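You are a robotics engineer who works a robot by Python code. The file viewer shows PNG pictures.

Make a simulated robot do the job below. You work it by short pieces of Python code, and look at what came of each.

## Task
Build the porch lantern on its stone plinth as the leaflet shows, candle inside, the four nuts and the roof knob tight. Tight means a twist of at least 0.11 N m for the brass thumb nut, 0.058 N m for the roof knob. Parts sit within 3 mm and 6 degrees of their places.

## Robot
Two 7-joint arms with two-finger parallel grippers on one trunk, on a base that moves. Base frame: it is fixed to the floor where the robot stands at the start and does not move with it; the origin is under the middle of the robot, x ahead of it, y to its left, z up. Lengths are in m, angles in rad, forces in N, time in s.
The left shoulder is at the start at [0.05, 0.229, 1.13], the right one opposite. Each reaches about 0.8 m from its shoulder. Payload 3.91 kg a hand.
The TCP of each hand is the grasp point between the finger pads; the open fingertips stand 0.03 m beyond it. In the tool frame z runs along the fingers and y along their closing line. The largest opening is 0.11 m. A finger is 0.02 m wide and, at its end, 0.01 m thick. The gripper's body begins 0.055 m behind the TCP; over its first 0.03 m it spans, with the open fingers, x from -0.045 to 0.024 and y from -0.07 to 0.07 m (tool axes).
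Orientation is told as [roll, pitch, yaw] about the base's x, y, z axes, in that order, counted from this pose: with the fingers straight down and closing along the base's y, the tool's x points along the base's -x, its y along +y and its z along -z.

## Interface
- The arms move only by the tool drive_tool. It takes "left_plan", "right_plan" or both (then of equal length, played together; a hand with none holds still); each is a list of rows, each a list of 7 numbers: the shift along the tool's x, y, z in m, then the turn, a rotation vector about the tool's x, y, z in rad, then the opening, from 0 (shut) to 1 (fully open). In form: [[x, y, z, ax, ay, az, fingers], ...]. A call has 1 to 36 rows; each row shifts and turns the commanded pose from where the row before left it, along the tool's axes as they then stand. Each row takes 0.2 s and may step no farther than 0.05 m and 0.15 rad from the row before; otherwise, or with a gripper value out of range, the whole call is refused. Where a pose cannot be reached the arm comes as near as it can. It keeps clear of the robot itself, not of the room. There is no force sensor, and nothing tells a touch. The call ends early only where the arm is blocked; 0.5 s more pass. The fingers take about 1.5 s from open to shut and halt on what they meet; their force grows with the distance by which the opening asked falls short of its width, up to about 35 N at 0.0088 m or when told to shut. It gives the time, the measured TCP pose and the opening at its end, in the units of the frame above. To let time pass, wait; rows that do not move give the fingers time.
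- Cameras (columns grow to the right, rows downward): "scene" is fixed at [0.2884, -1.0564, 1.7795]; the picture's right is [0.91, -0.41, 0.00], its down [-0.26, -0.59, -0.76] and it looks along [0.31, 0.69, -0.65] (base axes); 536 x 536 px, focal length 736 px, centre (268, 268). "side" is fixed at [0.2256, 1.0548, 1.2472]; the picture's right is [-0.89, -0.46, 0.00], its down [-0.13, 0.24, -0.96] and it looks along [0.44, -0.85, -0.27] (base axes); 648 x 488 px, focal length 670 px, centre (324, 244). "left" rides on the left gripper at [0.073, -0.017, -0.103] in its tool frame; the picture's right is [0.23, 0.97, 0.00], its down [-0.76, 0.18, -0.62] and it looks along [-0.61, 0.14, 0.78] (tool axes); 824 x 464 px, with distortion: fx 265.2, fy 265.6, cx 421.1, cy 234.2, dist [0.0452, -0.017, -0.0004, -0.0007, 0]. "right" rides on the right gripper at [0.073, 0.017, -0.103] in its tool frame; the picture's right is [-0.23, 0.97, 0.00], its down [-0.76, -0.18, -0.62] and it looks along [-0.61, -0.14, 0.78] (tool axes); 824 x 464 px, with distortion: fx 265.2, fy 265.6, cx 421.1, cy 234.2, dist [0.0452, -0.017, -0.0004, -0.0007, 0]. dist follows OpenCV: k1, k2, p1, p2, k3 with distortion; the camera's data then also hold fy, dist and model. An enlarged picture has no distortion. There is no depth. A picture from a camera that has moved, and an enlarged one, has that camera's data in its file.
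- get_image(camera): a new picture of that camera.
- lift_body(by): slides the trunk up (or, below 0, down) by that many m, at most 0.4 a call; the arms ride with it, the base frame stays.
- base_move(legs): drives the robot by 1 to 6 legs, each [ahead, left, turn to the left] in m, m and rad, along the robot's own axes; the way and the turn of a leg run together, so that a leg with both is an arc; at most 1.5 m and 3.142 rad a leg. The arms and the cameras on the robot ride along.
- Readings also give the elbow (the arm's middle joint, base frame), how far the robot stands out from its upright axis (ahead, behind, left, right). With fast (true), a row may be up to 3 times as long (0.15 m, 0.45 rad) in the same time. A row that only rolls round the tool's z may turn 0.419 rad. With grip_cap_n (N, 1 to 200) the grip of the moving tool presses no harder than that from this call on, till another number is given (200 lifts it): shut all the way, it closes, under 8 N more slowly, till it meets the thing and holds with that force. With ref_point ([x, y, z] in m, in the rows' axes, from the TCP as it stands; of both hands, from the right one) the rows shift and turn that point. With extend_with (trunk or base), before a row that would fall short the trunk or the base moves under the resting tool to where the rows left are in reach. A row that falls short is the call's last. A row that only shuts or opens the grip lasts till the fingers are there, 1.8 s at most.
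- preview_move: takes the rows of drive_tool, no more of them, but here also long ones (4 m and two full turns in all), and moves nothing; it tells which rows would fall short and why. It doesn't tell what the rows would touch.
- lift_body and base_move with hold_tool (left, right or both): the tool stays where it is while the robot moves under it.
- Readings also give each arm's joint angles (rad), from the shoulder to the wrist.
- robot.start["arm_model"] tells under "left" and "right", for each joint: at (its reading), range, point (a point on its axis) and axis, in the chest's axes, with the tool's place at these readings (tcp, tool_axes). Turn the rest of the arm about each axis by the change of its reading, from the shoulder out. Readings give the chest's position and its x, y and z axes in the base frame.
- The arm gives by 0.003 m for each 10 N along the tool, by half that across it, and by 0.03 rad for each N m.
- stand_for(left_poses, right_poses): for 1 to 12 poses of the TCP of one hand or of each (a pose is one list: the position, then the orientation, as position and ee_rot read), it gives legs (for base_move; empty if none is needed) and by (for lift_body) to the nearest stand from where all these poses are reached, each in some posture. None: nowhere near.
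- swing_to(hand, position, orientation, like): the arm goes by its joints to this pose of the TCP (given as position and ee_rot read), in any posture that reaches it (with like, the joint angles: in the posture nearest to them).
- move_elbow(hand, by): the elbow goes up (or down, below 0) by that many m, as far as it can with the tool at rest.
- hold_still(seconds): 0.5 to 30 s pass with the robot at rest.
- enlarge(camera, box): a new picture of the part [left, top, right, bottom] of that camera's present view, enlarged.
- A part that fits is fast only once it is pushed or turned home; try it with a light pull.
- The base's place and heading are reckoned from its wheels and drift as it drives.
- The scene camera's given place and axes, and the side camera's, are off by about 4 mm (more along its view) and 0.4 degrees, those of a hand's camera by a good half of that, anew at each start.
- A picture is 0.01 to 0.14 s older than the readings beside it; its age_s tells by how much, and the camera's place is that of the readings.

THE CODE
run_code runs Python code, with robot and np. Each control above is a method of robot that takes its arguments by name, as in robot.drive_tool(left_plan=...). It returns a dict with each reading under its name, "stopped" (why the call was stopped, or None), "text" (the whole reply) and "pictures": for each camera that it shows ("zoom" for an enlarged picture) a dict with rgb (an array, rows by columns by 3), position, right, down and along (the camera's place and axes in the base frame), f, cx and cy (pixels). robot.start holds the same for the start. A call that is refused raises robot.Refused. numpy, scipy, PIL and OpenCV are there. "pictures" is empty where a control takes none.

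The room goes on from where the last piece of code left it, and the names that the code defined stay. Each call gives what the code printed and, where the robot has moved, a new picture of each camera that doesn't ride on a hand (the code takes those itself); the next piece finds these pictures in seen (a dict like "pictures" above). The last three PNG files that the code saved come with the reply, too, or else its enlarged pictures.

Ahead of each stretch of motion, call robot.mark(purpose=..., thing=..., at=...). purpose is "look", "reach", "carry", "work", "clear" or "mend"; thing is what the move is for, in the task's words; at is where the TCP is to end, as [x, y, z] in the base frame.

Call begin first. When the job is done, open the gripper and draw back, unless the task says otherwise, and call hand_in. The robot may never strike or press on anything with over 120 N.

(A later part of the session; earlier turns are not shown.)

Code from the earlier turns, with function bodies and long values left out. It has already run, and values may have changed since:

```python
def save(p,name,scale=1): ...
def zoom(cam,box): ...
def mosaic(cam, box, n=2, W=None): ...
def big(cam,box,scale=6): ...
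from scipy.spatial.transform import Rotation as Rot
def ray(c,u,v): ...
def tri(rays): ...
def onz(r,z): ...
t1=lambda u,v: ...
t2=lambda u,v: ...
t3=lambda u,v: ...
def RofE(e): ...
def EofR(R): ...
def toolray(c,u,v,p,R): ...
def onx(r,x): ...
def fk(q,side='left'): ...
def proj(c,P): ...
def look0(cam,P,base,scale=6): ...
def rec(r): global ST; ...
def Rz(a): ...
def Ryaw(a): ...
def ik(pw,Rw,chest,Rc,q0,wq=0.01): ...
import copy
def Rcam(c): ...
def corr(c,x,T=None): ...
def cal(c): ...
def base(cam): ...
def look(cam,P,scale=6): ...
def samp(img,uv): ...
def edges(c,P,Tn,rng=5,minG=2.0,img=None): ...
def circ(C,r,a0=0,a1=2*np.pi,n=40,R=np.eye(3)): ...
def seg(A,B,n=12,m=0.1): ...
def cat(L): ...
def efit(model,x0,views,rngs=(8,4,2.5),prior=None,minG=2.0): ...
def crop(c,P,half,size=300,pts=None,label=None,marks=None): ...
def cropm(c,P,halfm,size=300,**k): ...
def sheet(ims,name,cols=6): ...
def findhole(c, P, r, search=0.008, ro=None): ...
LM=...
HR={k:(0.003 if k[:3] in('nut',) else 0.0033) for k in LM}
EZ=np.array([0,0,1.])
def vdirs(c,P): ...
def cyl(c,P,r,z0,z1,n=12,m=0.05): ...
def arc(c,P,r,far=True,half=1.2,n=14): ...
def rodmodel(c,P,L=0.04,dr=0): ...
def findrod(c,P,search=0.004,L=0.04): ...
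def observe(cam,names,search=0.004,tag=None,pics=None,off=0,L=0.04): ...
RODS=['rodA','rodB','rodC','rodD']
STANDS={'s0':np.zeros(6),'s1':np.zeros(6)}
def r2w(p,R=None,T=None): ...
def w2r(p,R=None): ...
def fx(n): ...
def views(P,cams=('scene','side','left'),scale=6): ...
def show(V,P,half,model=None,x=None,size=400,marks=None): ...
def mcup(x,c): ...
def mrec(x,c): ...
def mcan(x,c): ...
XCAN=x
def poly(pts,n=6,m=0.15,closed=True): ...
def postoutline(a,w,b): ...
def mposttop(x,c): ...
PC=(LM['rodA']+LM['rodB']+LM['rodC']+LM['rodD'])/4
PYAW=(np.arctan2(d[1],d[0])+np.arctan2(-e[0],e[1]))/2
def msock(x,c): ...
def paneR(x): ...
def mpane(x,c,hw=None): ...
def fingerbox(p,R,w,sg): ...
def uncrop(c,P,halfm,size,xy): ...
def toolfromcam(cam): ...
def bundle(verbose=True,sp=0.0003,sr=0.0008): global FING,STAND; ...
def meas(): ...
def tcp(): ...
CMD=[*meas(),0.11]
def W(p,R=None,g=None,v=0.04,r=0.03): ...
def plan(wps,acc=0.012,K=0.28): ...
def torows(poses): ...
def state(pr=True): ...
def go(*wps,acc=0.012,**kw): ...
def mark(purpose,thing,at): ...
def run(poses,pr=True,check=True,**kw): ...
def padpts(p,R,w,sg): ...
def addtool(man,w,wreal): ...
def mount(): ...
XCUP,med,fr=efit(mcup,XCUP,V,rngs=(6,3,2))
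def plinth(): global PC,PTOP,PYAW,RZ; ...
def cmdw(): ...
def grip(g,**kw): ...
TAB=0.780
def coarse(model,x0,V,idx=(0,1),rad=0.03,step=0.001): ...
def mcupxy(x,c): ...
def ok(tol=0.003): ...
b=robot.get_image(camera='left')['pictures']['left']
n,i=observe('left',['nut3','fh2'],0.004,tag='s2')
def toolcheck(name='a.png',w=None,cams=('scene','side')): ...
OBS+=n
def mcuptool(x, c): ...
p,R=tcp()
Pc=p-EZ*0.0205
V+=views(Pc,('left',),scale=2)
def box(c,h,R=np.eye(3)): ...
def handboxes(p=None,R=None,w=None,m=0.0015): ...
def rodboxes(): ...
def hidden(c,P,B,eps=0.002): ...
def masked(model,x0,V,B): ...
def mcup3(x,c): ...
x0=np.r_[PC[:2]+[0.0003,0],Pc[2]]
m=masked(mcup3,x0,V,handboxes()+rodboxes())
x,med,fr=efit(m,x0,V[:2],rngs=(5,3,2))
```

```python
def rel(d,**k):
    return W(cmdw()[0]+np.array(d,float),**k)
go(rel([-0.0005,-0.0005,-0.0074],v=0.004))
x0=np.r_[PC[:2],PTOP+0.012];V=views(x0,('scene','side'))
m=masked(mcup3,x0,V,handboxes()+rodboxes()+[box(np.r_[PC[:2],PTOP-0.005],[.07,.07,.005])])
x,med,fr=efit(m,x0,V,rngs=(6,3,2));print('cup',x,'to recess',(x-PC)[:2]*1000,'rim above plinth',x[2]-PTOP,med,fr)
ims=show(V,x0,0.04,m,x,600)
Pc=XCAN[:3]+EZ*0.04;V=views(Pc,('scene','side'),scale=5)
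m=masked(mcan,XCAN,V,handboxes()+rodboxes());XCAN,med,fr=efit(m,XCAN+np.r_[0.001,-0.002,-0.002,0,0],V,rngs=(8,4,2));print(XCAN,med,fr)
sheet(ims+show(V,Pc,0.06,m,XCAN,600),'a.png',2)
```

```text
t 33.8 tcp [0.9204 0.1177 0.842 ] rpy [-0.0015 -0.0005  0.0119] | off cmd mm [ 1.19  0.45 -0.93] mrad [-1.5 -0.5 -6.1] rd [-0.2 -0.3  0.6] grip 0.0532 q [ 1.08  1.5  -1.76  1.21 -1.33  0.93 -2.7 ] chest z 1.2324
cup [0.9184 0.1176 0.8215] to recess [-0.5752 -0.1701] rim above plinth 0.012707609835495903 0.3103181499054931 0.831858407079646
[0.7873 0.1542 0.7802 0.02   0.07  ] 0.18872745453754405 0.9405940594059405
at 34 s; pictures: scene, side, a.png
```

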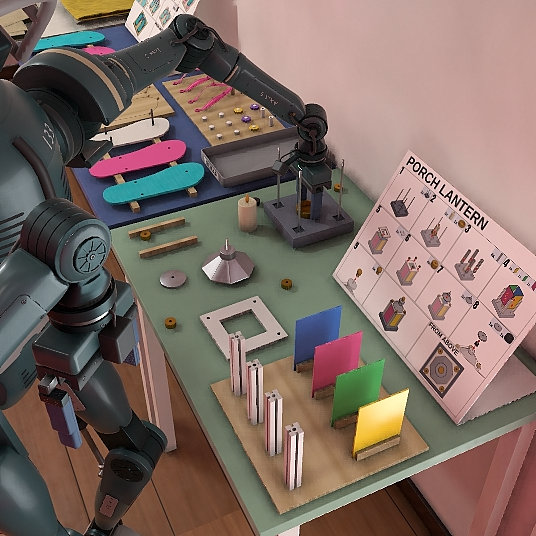

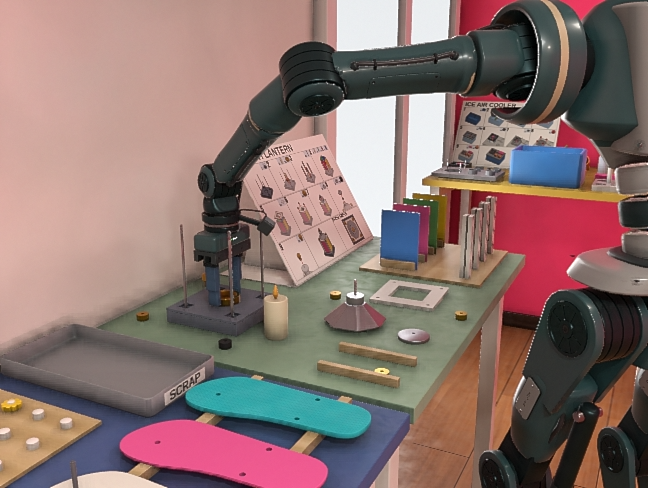

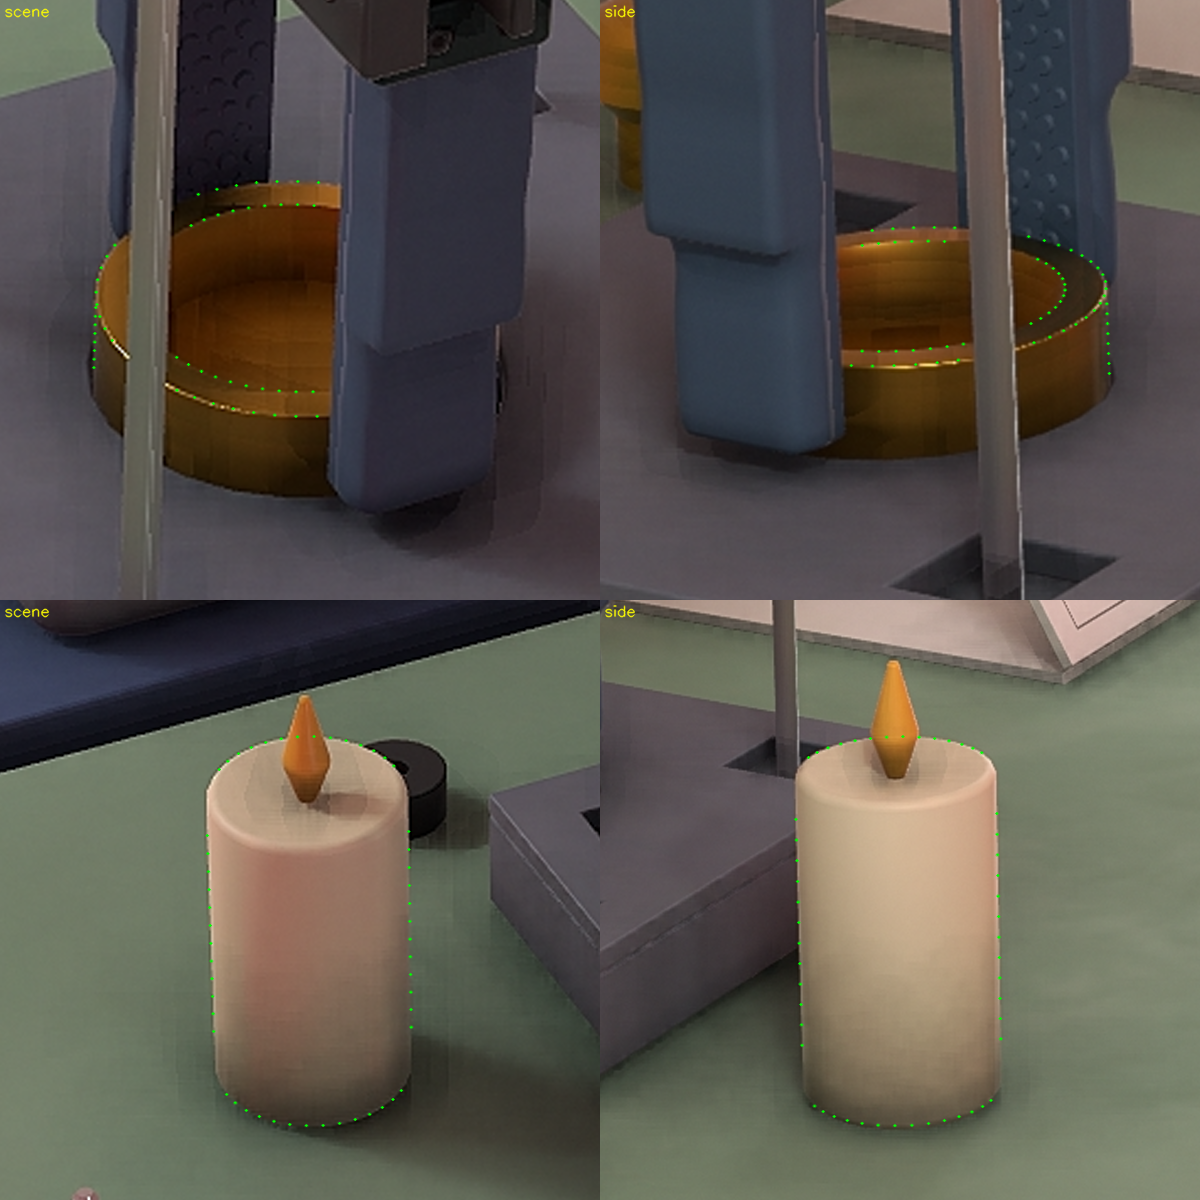

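```python
mark('clear','candle cup',[PC[0],PC[1],1.0])
grip(0.066)
mark('reach','candle',[XCAN[0],XCAN[1],0.852])
p0=cmdw()[0]
go(W([p0[0],p0[1],1.012],g=0.07,r=0.025),W([XCAN[0]+0.0008,XCAN[1],1.012],g=0.075,r=0.04),W([XCAN[0]+0.0008,XCAN[1],0.888],v=0.03));ok(0.004)
Pc=XCAN[:3]+EZ*0.05
def mcanxy(x,c): return mcan(np.r_[x[:2],XCAN[2:]],c)
V=views(Pc,('scene','side'),scale=5)+views(Pc+EZ*0.01,('left',),scale=2)
m=masked(mcanxy,XCAN[:2],V,handboxes()+rodboxes())
print(efit(m,XCAN[:2],V[:2],rngs=(6,3,2))[0]-XCAN[:2],efit(m,XCAN[:2],V[2:],rngs=(12,6,3))[0]-XCAN[:2])
ims=show(V,Pc,0.06,m,XCAN[:2],400)
x0=np.r_[PC[:2],PTOP+0.012];V=views(x0,('scene','side'))
m=masked(mcup3,x0,V,handboxes()+rodboxes()+[box(np.r_[PC[:2],PTOP-0.005],[.07,.07,.005])])
CUP,med,fr=efit(m,x0,V,rngs=(6,3,2));print('cup',CUP,'to recess',(CUP-PC)[:2]*1000,'rim above plinth',CUP[2]-PTOP,med,fr)
sheet(ims+show(V,x0,0.04,m,CUP,400),'a.png',3)
n,i=observe('left',['spacer','nut3'],0.004,tag='s3');
if i: sheet(i,'b.png')
```

```text
t 34.3 tcp [0.9206 0.1182 0.8428] rpy [ 0.0004 -0.0008  0.0206] | off cmd mm [ 1.35  0.99 -0.07] mrad [ 0.4 -0.7  2.6] rd [-0.3 -0.7 -0.1] grip 0.0664 q [ 1.08  1.5  -1.76  1.21 -1.33  0.93 -2.69] chest z 1.2324
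t 37.5 tcp [0.7901 0.1559 0.8873] rpy [-0.0026  0.0025  0.0182] | off cmd mm [ 1.97  1.71 -0.75] mrad [-2.6  2.5  0.2] rd [-0.7 -0.3  0.3] grip 0.0755 q [ 1.26  1.97 -1.92  1.83 -1.61  0.93 -2.47] chest z 1.2342
[0. 0.] [0.0024 0.0008]
cup [0.9184 0.1178 0.8198] to recess [-0.5745  0.0575] rim above plinth 0.011034421909462577 0.21350215067356504 0.9137931034482759
left spacer [1.48 0.39 0.  ] r 2.42 0.66 0.68
left nut3 [2.22 1.16 0.  ] r 2.85 0.06 1.0
at 38 s; pictures: scene, side, a.png, b.png
```

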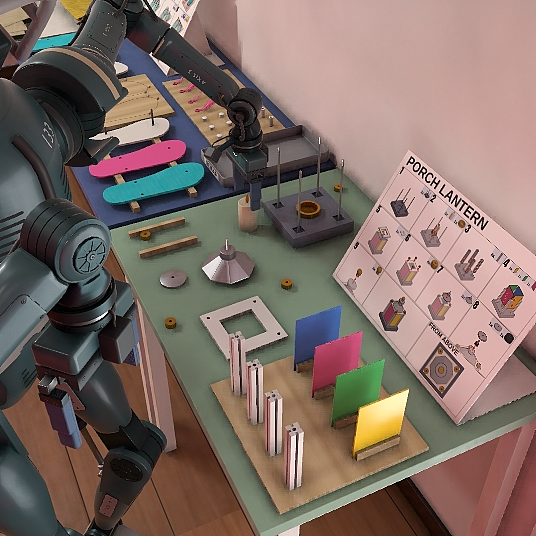

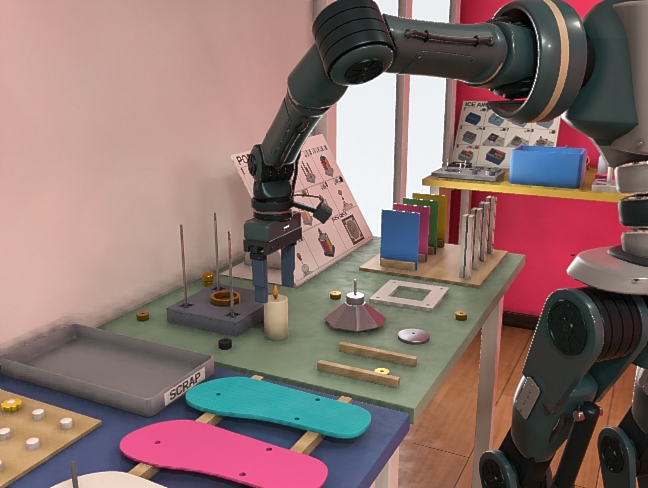

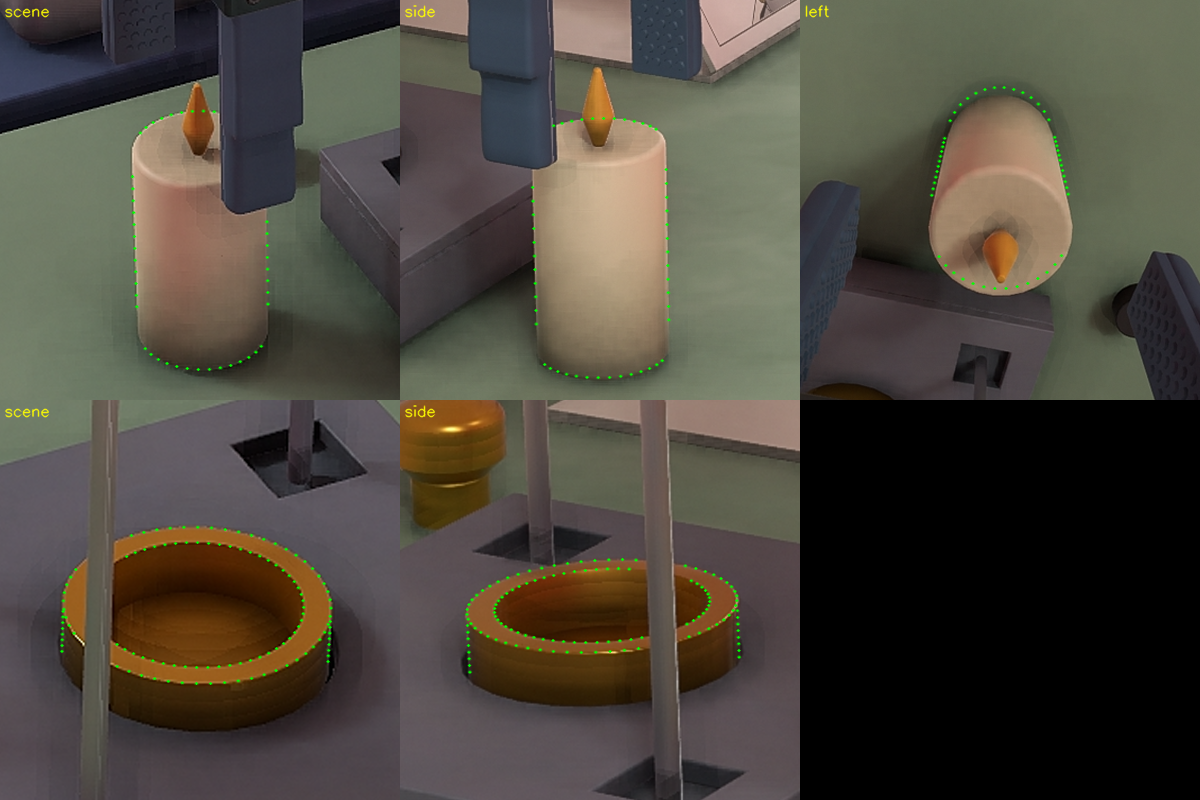

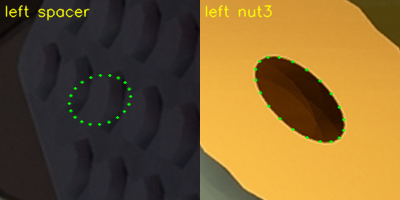

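```python
for o in OBS:
    if o['tag']=='s2' and o['cam']['log']>=4: o['tag']='s3'
OBS+=[o for o in n if o['k']=='nut3']
CUR='s3';STANDS['s3']=STANDS['s2']+np.r_[-0.002,-0.0007,0,0,0,0];STAND=STANDS['s3']
go(rel([-0.0004,-0.0009,-0.036],v=0.02));ok(0.004)
V=views(Pc+EZ*0.01,('left',),scale=1.8);m=masked(mcanxy,XCAN[:2],V,handboxes())
x,med,fr=efit(m,XCAN[:2],V,rngs=(12,6,3));print(x-XCAN[:2],med,fr);assert np.linalg.norm(x-XCAN[:2])<0.004 and fr>0.4
grip(0.0,grip_cap_n=15);assert 0.035<ST['left_grip_width']<0.043
pg=cmdw()[0];off=pg-XCAN[:3];print(off)
mark('carry','candle',CUP+[0,0,0.06])
tx,ty=CUP[0]+off[0],CUP[1]+off[1]
go(W([pg[0],pg[1],0.9],r=0.03),W([0.805,ty,0.945],r=0.025),W([tx,ty,0.945],r=0.025),W([tx,ty,CUP[2]+0.004+off[2]],v=0.02))
x0=np.r_[CUP[:2],CUP[2]+0.004]
def mcan3(x,c): return cat([cyl(c,x[:3],XCAN[3],0.003,0.03,16),arc(c,x[:3]+EZ*0.001,XCAN[3]-0.0003,False,1.3,24)])
V=views(x0+EZ*0.015,('scene','side'));m=masked(mcan3,x0,V,handboxes()+rodboxes())
x,med,fr=efit(m,x0,V,rngs=(7,3,2));print('candle bottom to cup rim',(x-CUP)*1000,med,fr)
sheet(show(V,x0+EZ*0.01,0.04,m,x,700,marks=circ(CUP,0.0213,n=50)[0]),'a.png')
```

```text
t 38.8 tcp [0.7873 0.153  0.8521] rpy [-0.0031  0.0016  0.0199] | off cmd mm [1.56 0.4  0.11] mrad [-3.2  1.6  1.9] rd [-0.  -0.   0.2] grip 0.0755 q [ 1.27  1.89 -2.04  1.77 -1.63  0.82 -2.44] chest z 1.2337
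[ 0.     -0.0008] 0.06531032033410156 1.0
t 41.0 tcp [0.7874 0.1533 0.8519] rpy [-0.0029  0.0015  0.0202] | off cmd mm [ 1.68  0.64 -0.07] mrad [-3.   1.4  2.2] rd [-0.  -0.1  0.3] grip 0.0387 q [ 1.27  1.89 -2.04  1.77 -1.63  0.82 -2.44] chest z 1.2337
[-0.0016 -0.0016  0.0718]
t 43.4 tcp [0.9187 0.1166 0.8954] rpy [-0.002   0.0014  0.0196] | off cmd mm [ 1.92  0.4  -0.18] mrad [-2.   1.4  1.6] rd [-0.9 -0.6 -0.3] grip 0.0387 q [ 1.22  1.61 -1.72  1.32 -1.42  1.09 -2.65] chest z 1.2264
candle bottom to cup rim [-0.2004 -0.038   3.927 ] 0.21866322065644697 0.85
at 43 s; pictures: scene, side, a.png
```

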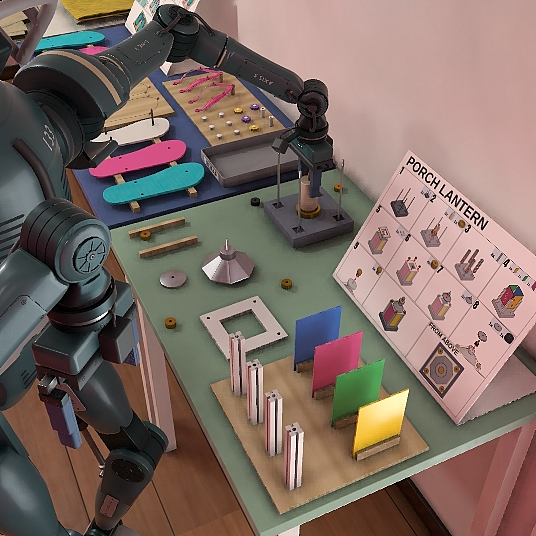

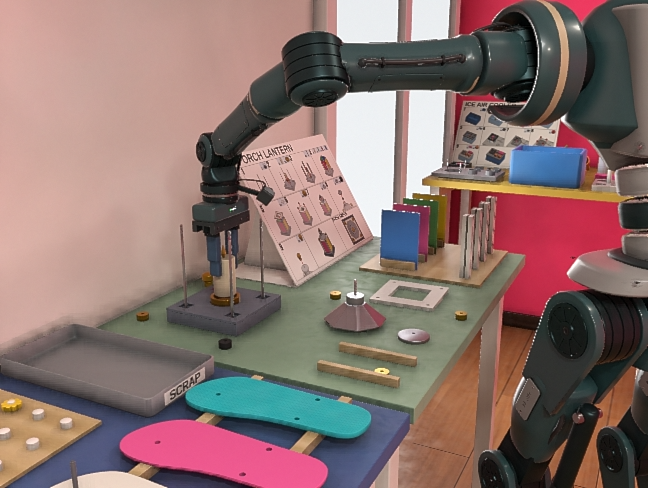

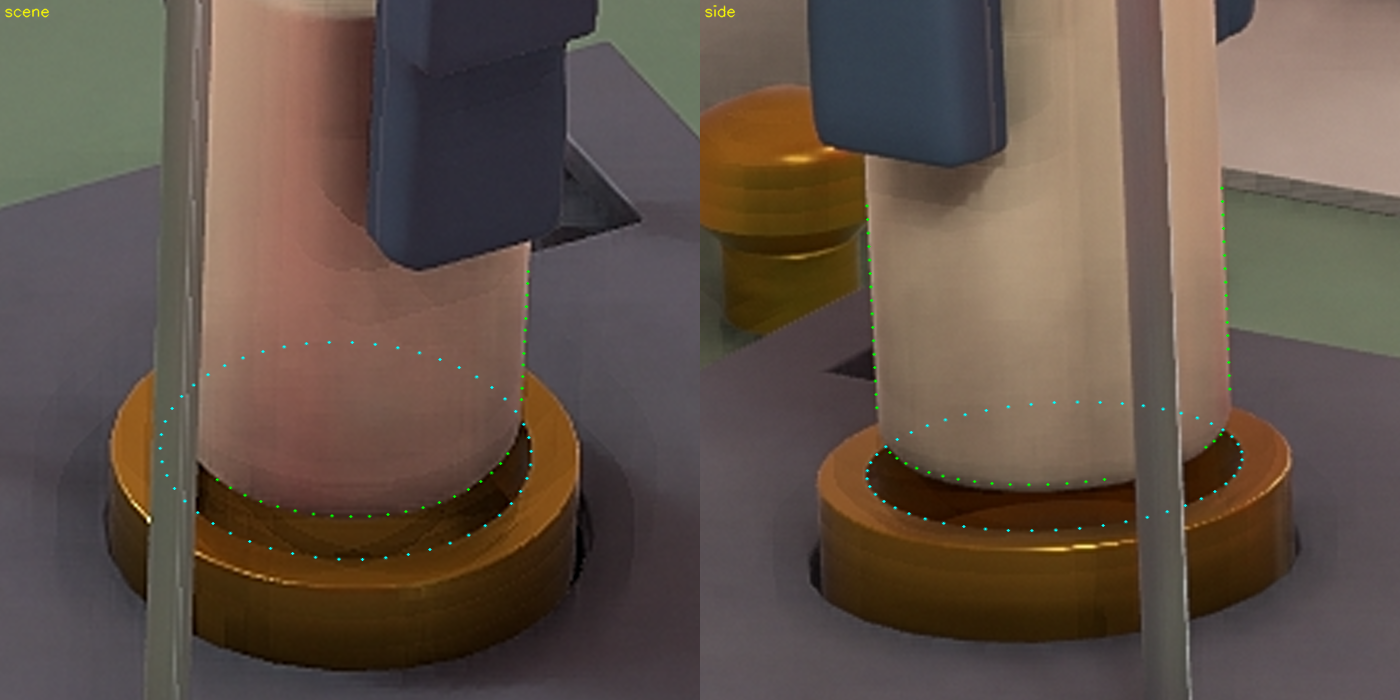

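```python
go(rel([0.0001,0,-0.0168],v=0.006));ok(0.0045)
def mcantop(x,c): return cat([cyl(c,x[:3],XCAN[3],0.02,0.062,16),arc(c,x[:3]+EZ*(0.069),XCAN[3]-0.0007,True,1.3,20)])
x0=np.r_[CUP[:2],CUP[2]-0.0125]
V=views(x0+EZ*0.045,('scene','side'));m=masked(mcantop,x0,V,handboxes()+rodboxes())
x,med,fr=efit(m,x0,V,rngs=(5,3,2));print('candle bottom to cup rim',(x-CUP)*1000,med,fr)
sheet(show(V,x0+EZ*0.045,0.06,m,x,600),'a.png')
```

```text
t 44.5 tcp [0.918  0.1177 0.8797] rpy [-0.0024  0.0016  0.0197] | off cmd mm [1.13 1.49 0.9 ] mrad [-2.4  1.5  1.7] rd [ 0.1 -1.2 -0.3] grip 0.0387 q [ 1.19  1.58 -1.74  1.3  -1.4   1.04 -2.66] chest z 1.2265
candle bottom to cup rim [ -0.5882  -0.748  -11.6386] 0.15469410955072094 0.9090909090909091
at 44 s; pictures: scene, side, a.png
```

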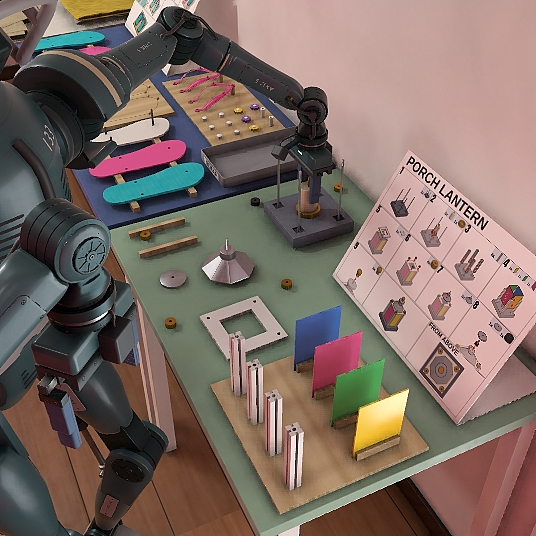

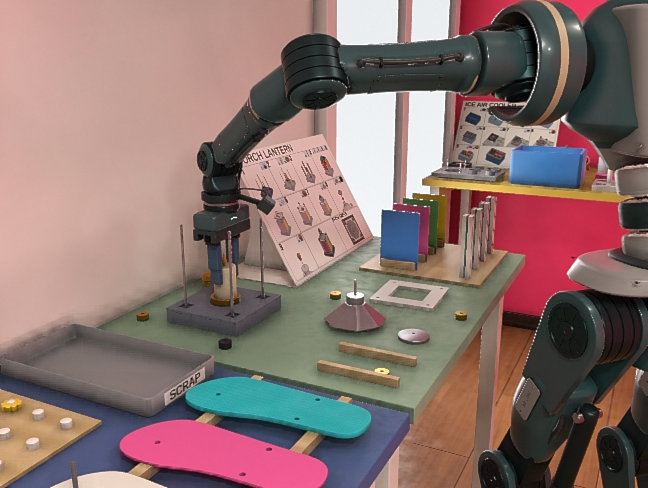

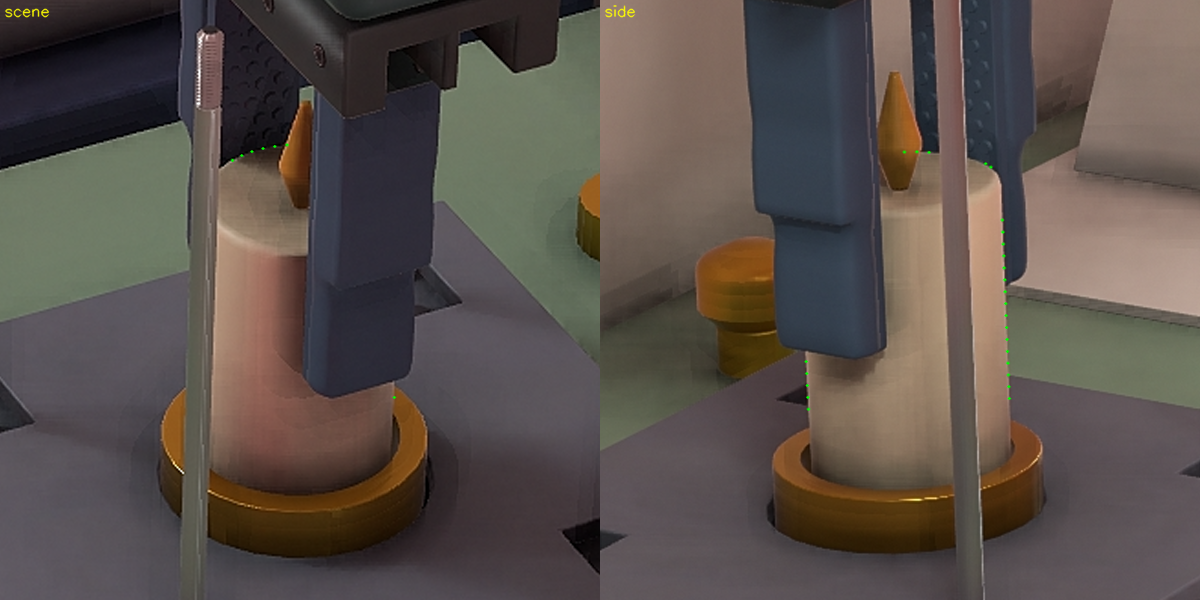

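```python
CMD[0]=CMD[0]+np.array([0.0015,0.0005,0])
mark('clear','candle',[PC[0],PC[1],1.0])
grip(0.056)
def Rp(x): return Rot.from_rotvec([x[3],x[4],0]).as_matrix()@Rz(x[5])
PA,PW=0.0099,0.0021
def mpost(x,c,z0=0.002,z1=0.09,n=10,bottom=True):
    R=Rp(x);o=R.T@(c['position']-x[:3]);f=lambda a,b,z:x[:3]+R@np.array([a,b,z]);L=[];done=set()
    for k in range(4):
        Q=Rz(k*np.pi/2);nrm=Q[:,0]
        if o@nrm>PA+0.002:
            for v in(-PA,-PW,PW,PA):
                q=Q@[PA,v,0];key=tuple(np.round(q,4))
                if key in done: continue
                done.add(key);L.append(seg(f(q[0],q[1],z0),f(q[0],q[1],z1),n,0))
            if bottom:
                for v0,v1 in((-PA,-PW),(PW,PA)):
                    a,b=Q@[PA,v0,0],Q@[PA,v1,0];L.append(seg(f(*a),f(*b),5,0.2))
    return cat(L)
P=LM['post1'];x0=np.r_[P[:2],P[2]-0.136,0,0,0.021];V=views(P-EZ*0.1,('scene','side'),scale=5.5)
x,med,fr=efit(mpost,x0,V,rngs=(4,2.5,2));print(x,P-x[:3],med,fr);ims=show(V,P-EZ*0.1,0.05,mpost,x,500)
PLEN=(P-x[:3])[2]
def topost(k):
    P=LM[k];mark('reach','corner post',P)
    p0=cmdw()[0]
    go(W([p0[0],p0[1],1.01],r=0.03),W([P[0]+0.03,P[1]+0.05,1.02],0.021,g=0.048,r=0.05),W([P[0],P[1],P[2]+0.06],r=0.02),W([P[0],P[1],P[2]+0.036],v=0.02));ok(0.004)
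topost('post1')
n,i=observe('left',['post1','post2','post3','fh4','fh1','nut2'],0.004,tag=CUR)
sheet(ims,'a.png');sheet(i,'b.png');save(base('left'),'c.png')
```

```text
t 45.0 tcp [0.9172 0.1166 0.8777] rpy [-0.0019  0.002   0.0203] | off cmd mm [-1.18 -0.05 -1.12] mrad [-2.   2.   2.3] rd [-1.1 -1.4  0.4] grip 0.0562 q [ 1.18  1.58 -1.75  1.3  -1.4   1.03 -2.66] chest z 1.2264
[ 0.5856 -0.2789  0.7881 -0.0012 -0.0002  0.0152] [-0.0001 -0.      0.1347] 0.16974822625144298 0.9611111111111111
t 49.7 tcp [ 0.5821 -0.2785  0.9587] rpy [-0.0033  0.0005  0.0167] | off cmd mm [-3.4   0.48 -0.07] mrad [-3.3  0.5 -4.3] rd [0.6 0.6 0.1] grip 0.0477 q [ 1.35  0.73 -1.62  2.13 -1.82  1.49 -0.91] chest z 1.2312
left post1 [-2.87 -0.69  0.  ] r 3.02 0.14 1.0
left post2 [-2.81 -0.4   0.  ] r 3.04 0.13 1.0
left post3 [-2.79 -0.05  0.  ] r 3.02 0.06 0.97
left fh4 [-3.3  -0.77  0.  ] r 3.28 0.14 1.0
left fh1 [-3.35 -0.99  0.  ] r 3.31 0.12 0.97
left nut2 [-3.18 -0.81  0.  ] r 2.85 0.03 1.0
at 50 s; pictures: scene, side, a.png, b.png, c.png
```

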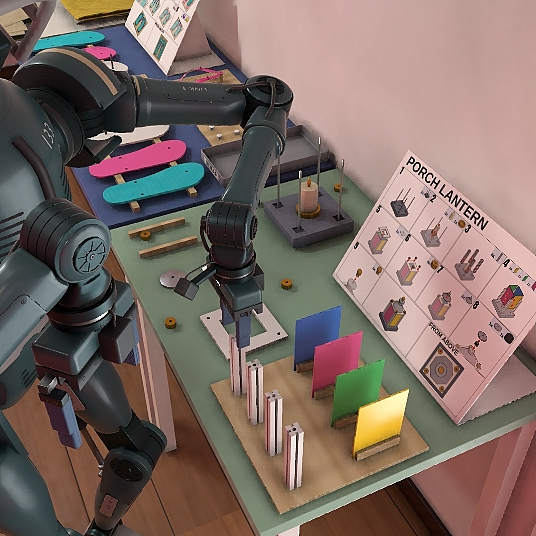

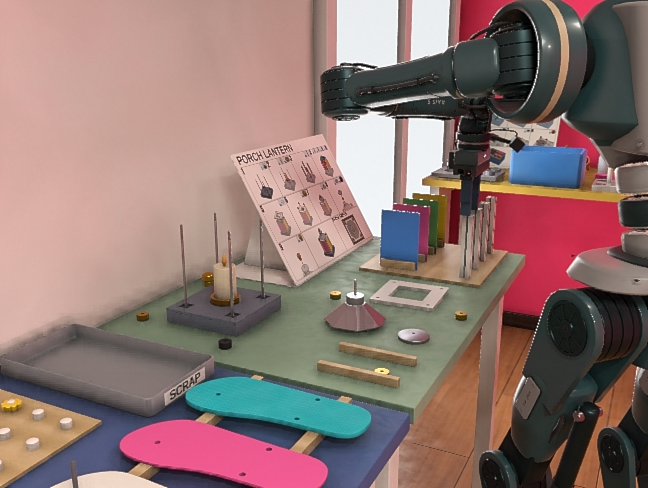

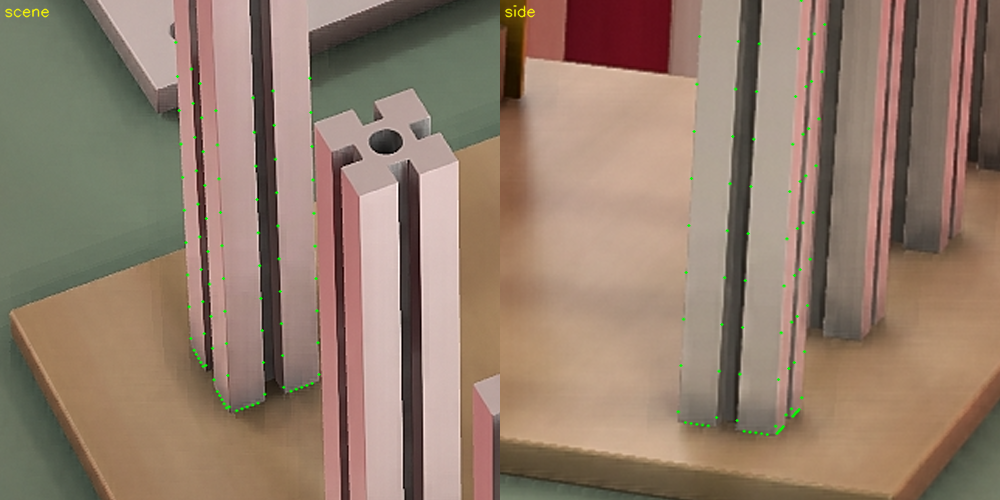

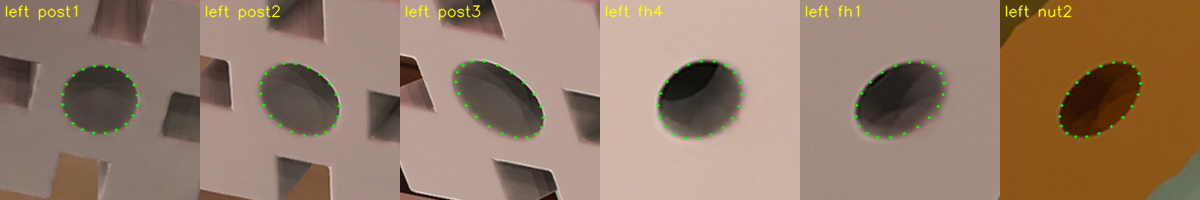

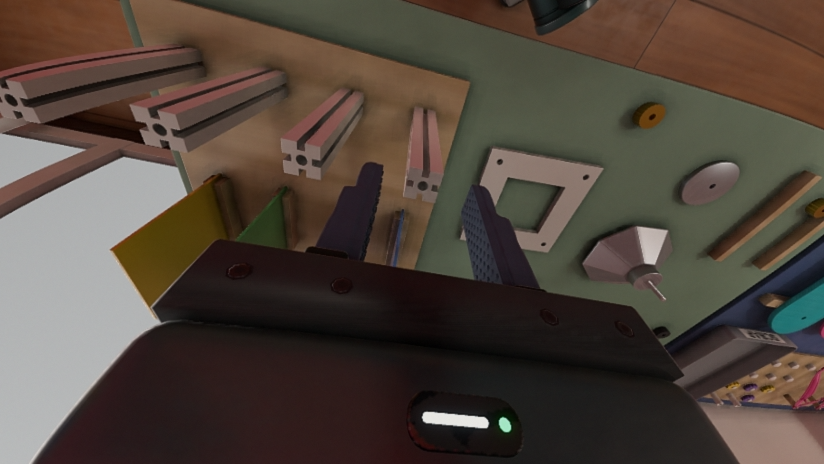

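```python
OBS+=n
pw,Rw=cmdw()
for o in OBS:
    if o['tag']=='s3': o['tag']='s2'
CUR='s2';STAND=STANDS['s2'];del STANDS['s3'];CMD[0],CMD[1]=w2r(pw,Rw)
LMOLD=copy.deepcopy(LM)
pr_=CMD[0].copy()
bundle(sp=0.0013,sr=0.0015);plinth();print(PC,PYAW,PTOP);print(cmdw()[0]-pw)
def intool(k):
    # place of landmark k's hole relative to the tool, in world axes, by the hand camera alone
    p,R=tcp();P=LM[k]+(p-cmdw()[0]);c=cal(look('left',P));C_,r,med,fr,pts=findhole(c,np.r_[P[:2],LM[k][2]+(p-cmdw()[0])[2]],HR[k],0.004)
    return C_-p,r,fr
print(intool('post1'))
```

```text
rms mm 0.033 tool 0.117 worst [('scene', 1, 'rodA', array([ 0.08, -0.13])), ('side', 1, 'rodC', array([0.04, 0.1 ])), ('scene', 1, 'rodB', array([-0.09,  0.1 ]))]
shift of landmarks {'rodB': array([0.2 , 0.21, 0.11]), 'post2': array([0.04, 0.31, 0.15]), 'nut3': array([0.13, 0.25, 0.11])} fing [ 9.7826  0.7644 29.9592]
scene [ 0.62  1.6  -2.37 -0.43  3.44  3.69] +- [2.26 1.18 2.89 0.41 1.26 1.09]
side [ 2.13  3.52  1.52  0.16 -3.5   0.16] +- [2.16 0.97 2.44 0.47 1.55 0.5 ]
left [-2.3   1.52  1.09  2.82 -1.64 -1.13] +- [0.2  0.27 0.42 1.1  1.18 0.93]
s0 [ 0.01  0.02 -0.03 -0.   -0.02 -0.03]
s1 [  4.52 -15.59   0.     0.08   0.07 -28.04]
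s2 [  5.95 -17.26   0.05  -0.11   0.05 -29.7 ]
('left', -1) [ 0.46  0.14  0.12 -0.12  0.31 -0.19]
('left', 1) [-0.02  0.05 -0.02  0.94  0.16  0.22]
('left', 2) [ 0.81  0.5  -0.02  0.76  0.27 -0.78]
('left', 3) [-0.14  0.48  0.19  0.07 -0.27  0.24]
('left', 7) [ 0.07 -0.93 -0.25  0.2   0.05 -0.13]
('left', 13) [-0.31 -1.01 -1.1   0.36 -0.35  0.21]
('left', 19) [ 0.08  1.15  0.12 -1.63 -1.09  0.14]
('right', -1) [-0.15 -0.19  0.51  0.11 -0.45  0.19]
pitch 0.0998969713190371
[0.9191 0.1179 0.9593] 0.017603777424965265 0.808907835541107
[-0.0005 -0.     -0.0001]
(array([ 0.0004, -0.0012, -0.0358]), np.float64(0.003008576305772674), 1.0)
at 50 s; pictures: 396_zoom.png
```

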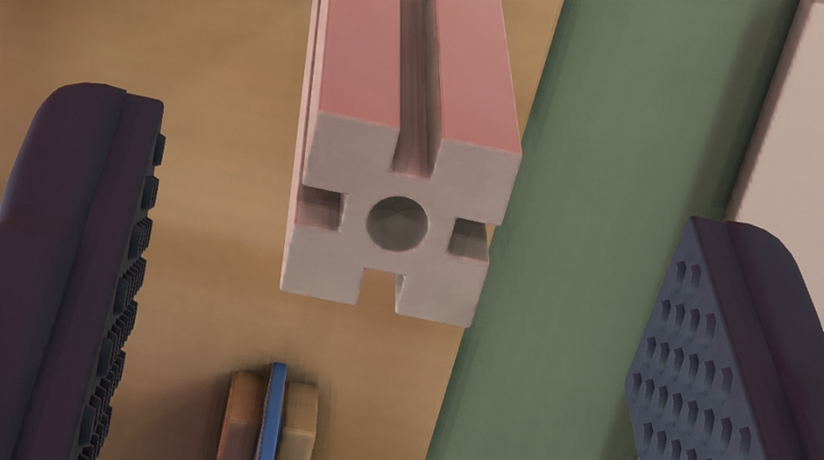

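```python
def rodxy(k): return LM[k][:2]+[-0.0002,0]
def pickpost(k,rod):
    d,r,fr=intool(k);print('post from tool',d*1000,r,fr);assert np.linalg.norm(d[:2])<0.004 and fr>0.8
    go(rel([d[0],d[1],d[2]],v=0.02));ok(0.006)
    d,r,fr=intool(k);print('post from tool',d*1000,r,fr);assert np.linalg.norm(d[:2])<0.004 and fr>0.8
    grip(0.0,grip_cap_n=25);assert 0.016<ST['left_grip_width']<0.022
    pg=cmdw()[0];T=np.r_[rodxy(rod)-[d[0],0],RZ+PLEN-d[2]+0.004]
    mark('carry','corner post',T-EZ*0.159)
    go(W(pg+EZ*0.07,v=0.03,r=0.04),W([0.76,-0.08,T[2]+0.025],r=0.1),W(T+EZ*0.022,PYAW+0.003,r=0.02),W(T,v=0.012))
def measpost(rod,name='a.png'):
    p,R=cmdw();B0=p-EZ*PLEN;x0=np.r_[B0,0,0,PYAW]
    V=views(B0+EZ*0.04,('scene','side'),scale=4.2)
    Vb=views(B0+EZ*0.012,('scene','side'))
    x0=coarse(lambda x,c:mpost(x,c,z1=0.035,n=6),x0,Vb,rad=0.003,step=0.0005)
    def mm(x,c): return mpost(x,c,z0=0.035,z1=0.095,bottom=False) if any(c is v for v in V) else mpost(x,c,z1=0.035,n=8)
    m=masked(mm,x0,V+Vb,handboxes(p,R,m=0.003))
    x,med,fr=efit(m,x0,V+Vb,rngs=(4,2.5,2))
    e=np.r_[x[:2]-rodxy(rod),x[2]-RZ];print('foot-tip mm',(e*1000).round(2),'tilt mrad',(x[3:5]*1000).round(1),'yaw err',round((x[5]-PYAW)*1000,1),med,fr)
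    tip=np.r_[rodxy(rod),RZ];mk=circ(tip,0.0015,n=10)[0]
    sheet(show(Vb,B0,0.025,m,x,450,marks=mk)+show(V,B0+EZ*0.045,0.07,m,x,450),name,4)
    return x,e
pickpost('post1','rodB')
x,e=measpost('rodB')
```

```text
post from tool [  0.4385  -1.179  -35.7543] 0.003008560041324361 1.0
t 50.9 tcp [ 0.5861 -0.2796  0.9235] rpy [-0.0041 -0.0011  0.0162] | off cmd mm [0.67 0.53 0.68] mrad [-4.2 -1.  -5. ] rd [-1.  -0.1 -0.1] grip 0.0477 q [ 1.28  0.71 -1.66  2.08 -1.91  1.43 -0.92] chest z 1.2312
post from tool [-0.9266  0.0632  0.    ] 0.0030351641095265943 1.0
t 52.0 tcp [ 0.5861 -0.2796  0.9234] rpy [-0.0045 -0.0013  0.0162] | off cmd mm [0.69 0.49 0.49] mrad [-4.6 -1.2 -5. ] rd [-0.9 -0.1 -0.1] grip 0.02 q [ 1.28  0.71 -1.66  2.08 -1.91  1.43 -0.92] chest z 1.2312
t 56.6 tcp [0.9705 0.1685 1.0965] rpy [-0.0048 -0.0012  0.0147] | off cmd mm [ 1.42 -0.23 -1.49] mrad [-4.7 -1.3 -6. ] rd [-1.9 -0.  -0.3] grip 0.0199 q [ 1.48  1.59 -1.26  1.03 -1.68  1.75 -2.89] chest z 1.2285
foot-tip mm [0.24 0.27 3.07] tilt mrad [-0.8  0.2] yaw err -6.7 0.2167520006946383 1.0
at 57 s; pictures: scene, side, a.png
```

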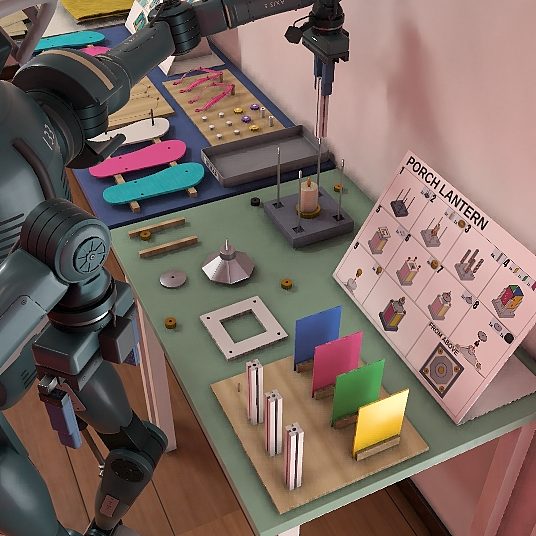

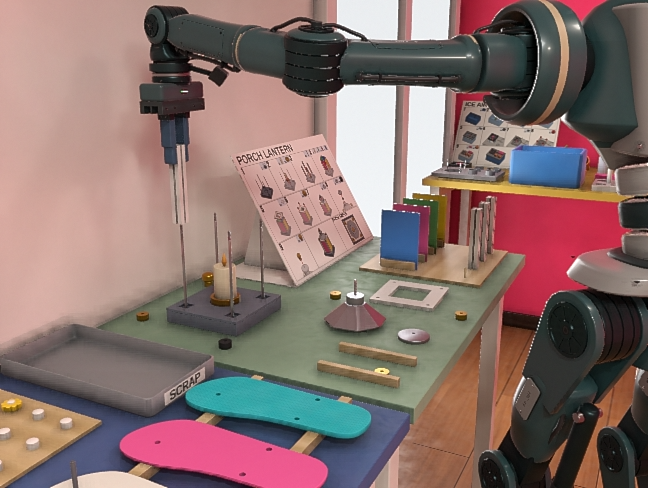

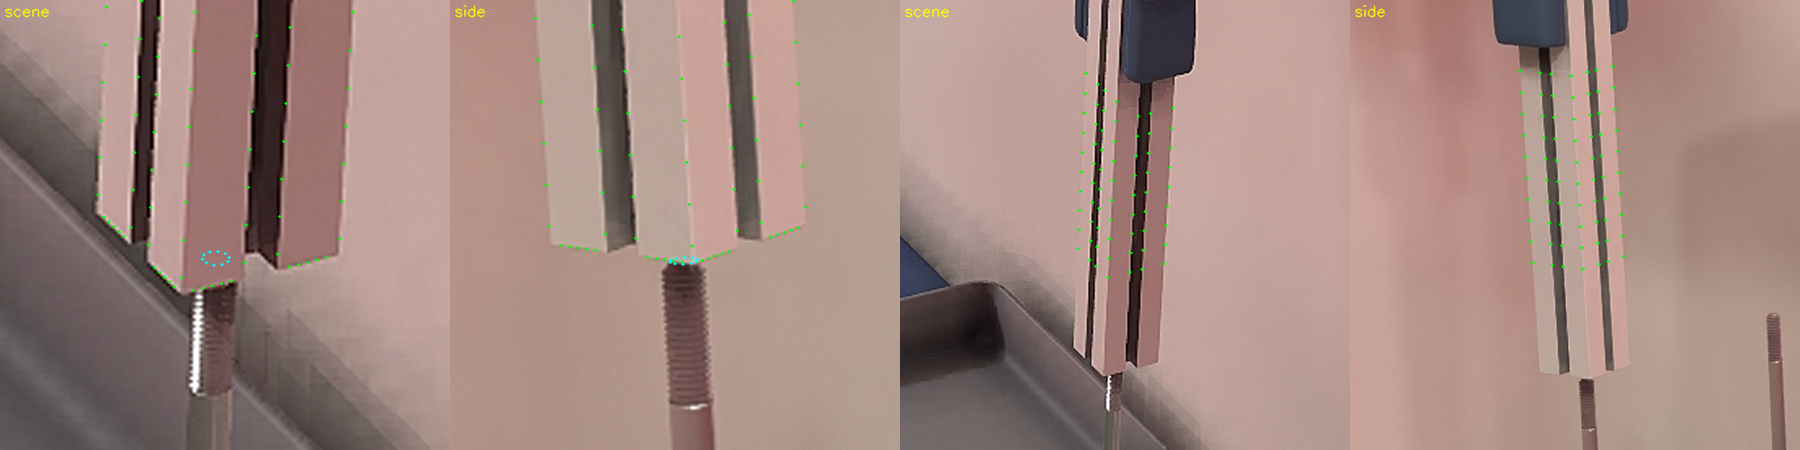

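```python
def posttop(rod,z=None):
    # fit the standing post's upper part; returns its top height
    p,R=cmdw();x0=np.r_[rodxy(rod),p[2]-PLEN,0,0,PYAW]
def insertpost(rod,x,e):
    p,R=cmdw();Rn=Rot.from_rotvec([-x[3],-x[4],np.clip(PYAW-x[5],-0.02,0.02)]).as_matrix()
    foot=x[:3];top=np.r_[rodxy(rod),foot[2]]+Rn@(p-foot)
    z0=tcp()[0][2]-p[2]
    big_=np.linalg.norm(e[:2])>0.0006
    w=([W(top-EZ*max(e[2]-0.0015,0),Rn@R,v=0.003,r=0.0005)] if big_ else [])+[W(top-EZ*(e[2]+0.008),Rn@R,v=0.004)]
    go(*w,acc=0.004)
    B0=np.r_[rodxy(rod),RZ-0.008,0,0,PYAW];Vb=views(B0[:3]+EZ*0.012,('scene','side'))
    m=lambda y,c:mpost(y,c,z1=0.035,n=8)
    y,med,fr=efit(m,B0,Vb,rngs=(5,3,2));print('foot after entry',((y[:3]-B0[:3])*1000).round(2),med,fr)
    if abs(y[2]-B0[2])>0.002 or fr<0.7 or tcp()[0][2]-cmdw()[0][2]-z0>0.003:
        sheet(show(Vb,B0[:3],0.025,m,y,450),'a.png');raise RuntimeError('not on')
    p=cmdw()[0];D=y[2]-(PTOP-0.005)+0.0005
    go(W(p-EZ*(D-0.012),v=0.025,r=0.004),W(p-EZ*D,v=0.005),acc=0.008)
def postseat(rod,name='a.png'):
    x0=np.r_[rodxy(rod),PTOP-0.005,0,0,PYAW];T=x0[:3]+EZ*PLEN
    V=views(T,('scene','side'));Vb=views(x0[:3]+EZ*0.01,('scene','side'))
    pts=mposttop(np.r_[T,PYAW,PA,PW,0.0054],None)[0]
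    sheet([cropm(c,T,0.025,450,pts=pts,label=c['name']) for c in V]+show(Vb,x0[:3]+EZ*0.01,0.025,lambda y,c:mpost(y,c,z0=0.005,z1=0.035,n=8,bottom=False),x0,450),name,4)
insertpost('rodB',x,e)
postseat('rodB')
```

```text
t 57.9 tcp [0.9703 0.1676 1.086 ] rpy [-0.0037 -0.0023  0.0226] | off cmd mm [ 1.4  -0.76 -0.92] mrad [-4.4 -2.2 -4.7] rd [-0.8  1.7 -0.3] grip 0.0199 q [ 1.45  1.6  -1.28  1.04 -1.65  1.71 -2.88] chest z 1.2285
foot after entry [ 0.55 -0.54  0.29] 0.1961240429322403 1.0
t 60.4 tcp [0.9703 0.1688 0.939 ] rpy [-0.0039  0.0003  0.0248] | off cmd mm [1.42 0.34 0.27] mrad [-4.7  0.4 -2.6] rd [-0.2  0.2 -0.2] grip 0.0199 q [ 1.15  1.54 -1.53  0.98 -1.36  1.25 -2.92] chest z 1.2286
at 60 s; pictures: scene, side, a.png
```

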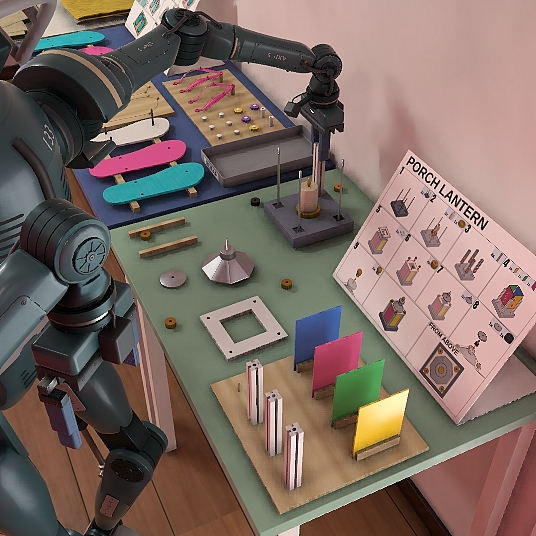

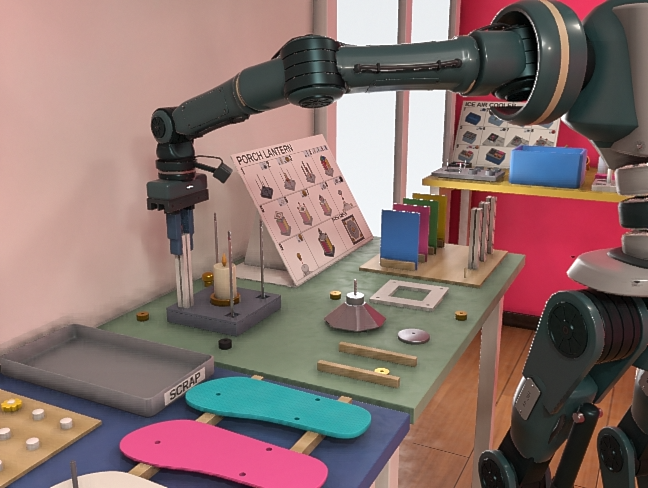

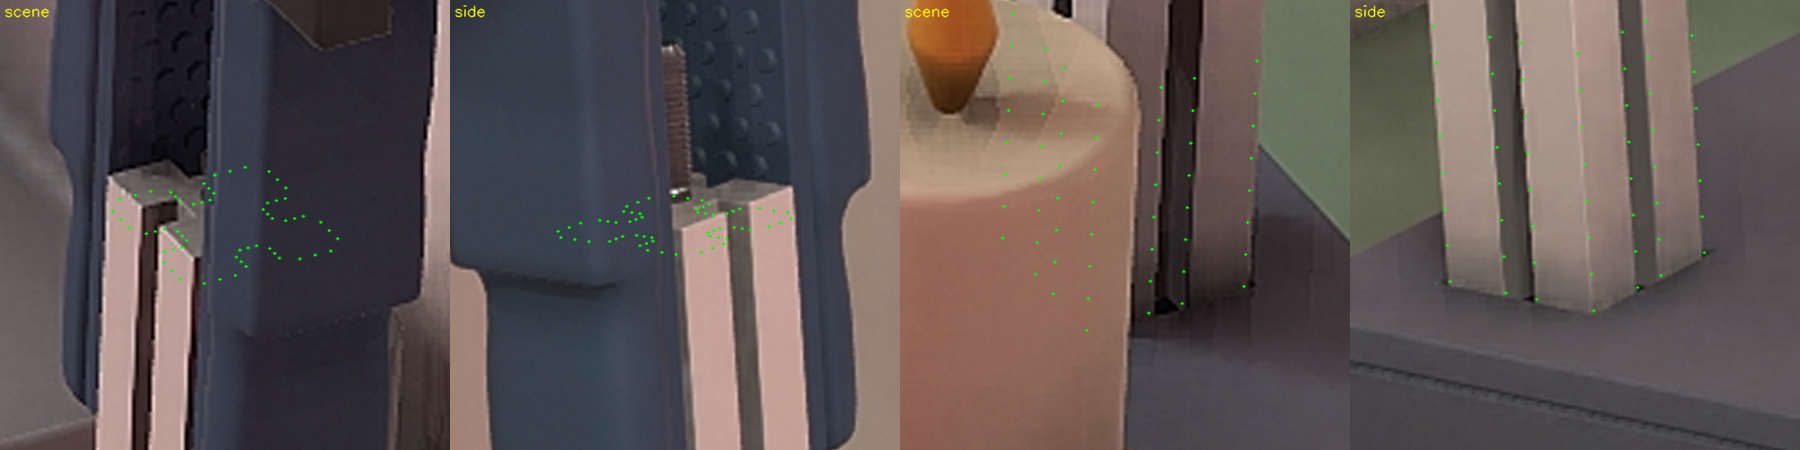

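```python
def mptop(x,c):
    return cat([mposttop(np.r_[x[:4],PA,PW,0.0054],c),mpost(np.r_[x[:3],0,0,x[3]],c,z0=-0.03,z1=-0.003,n=6,bottom=False)])
def fitposttop(rod,dz=0.0,B=None,rng=(3,2)):
    T=np.r_[rodxy(rod),PTOP-0.005+PLEN+dz,PYAW];V=views(T[:3],('scene','side'))
    m=masked(mptop,T,V,(handboxes(*cmdw(),m=0.001) if B is None else B)+[box(np.r_[rodxy(rod),RZ-0.009],[.003,.003,.009])])
    x,med,fr=efit(m,T,V,rngs=rng,prior=[.001,.001,.003,.03]);print(rod,'top above plinth',round((x[2]-PTOP)*1000,2),'xy',((x[:2]-T[:2])*1000).round(2),'yaw',round((x[3]-PYAW)*1000,1),med,fr)
    return x,show(V,T[:3],0.02,m,x,450)
x,ims=fitposttop('rodB',0.003)
P=np.r_[rodxy('rodA'),PTOP];V=views(P,('scene','side'))
mk=np.vstack([msock(np.r_[P-EZ*d,PYAW,0.0106],None)[0] for d in(0,0.005)])
ims+=[cropm(c,P,0.018,450,marks=mk) for c in V]
P=np.r_[rodxy('rodB'),PTOP];V=views(P,('scene','side'))
ims+=[cropm(c,P,0.018,450,marks=msock(np.r_[P,PYAW,0.0106],None)[0]) for c in V]
sheet(ims,'a.png',3)
```

```text
rodB top above plinth 132.91 xy [0.61 0.51] yaw 7.9 0.16559030184039464 0.9634146341463414
at 60 s; pictures: a.png
```

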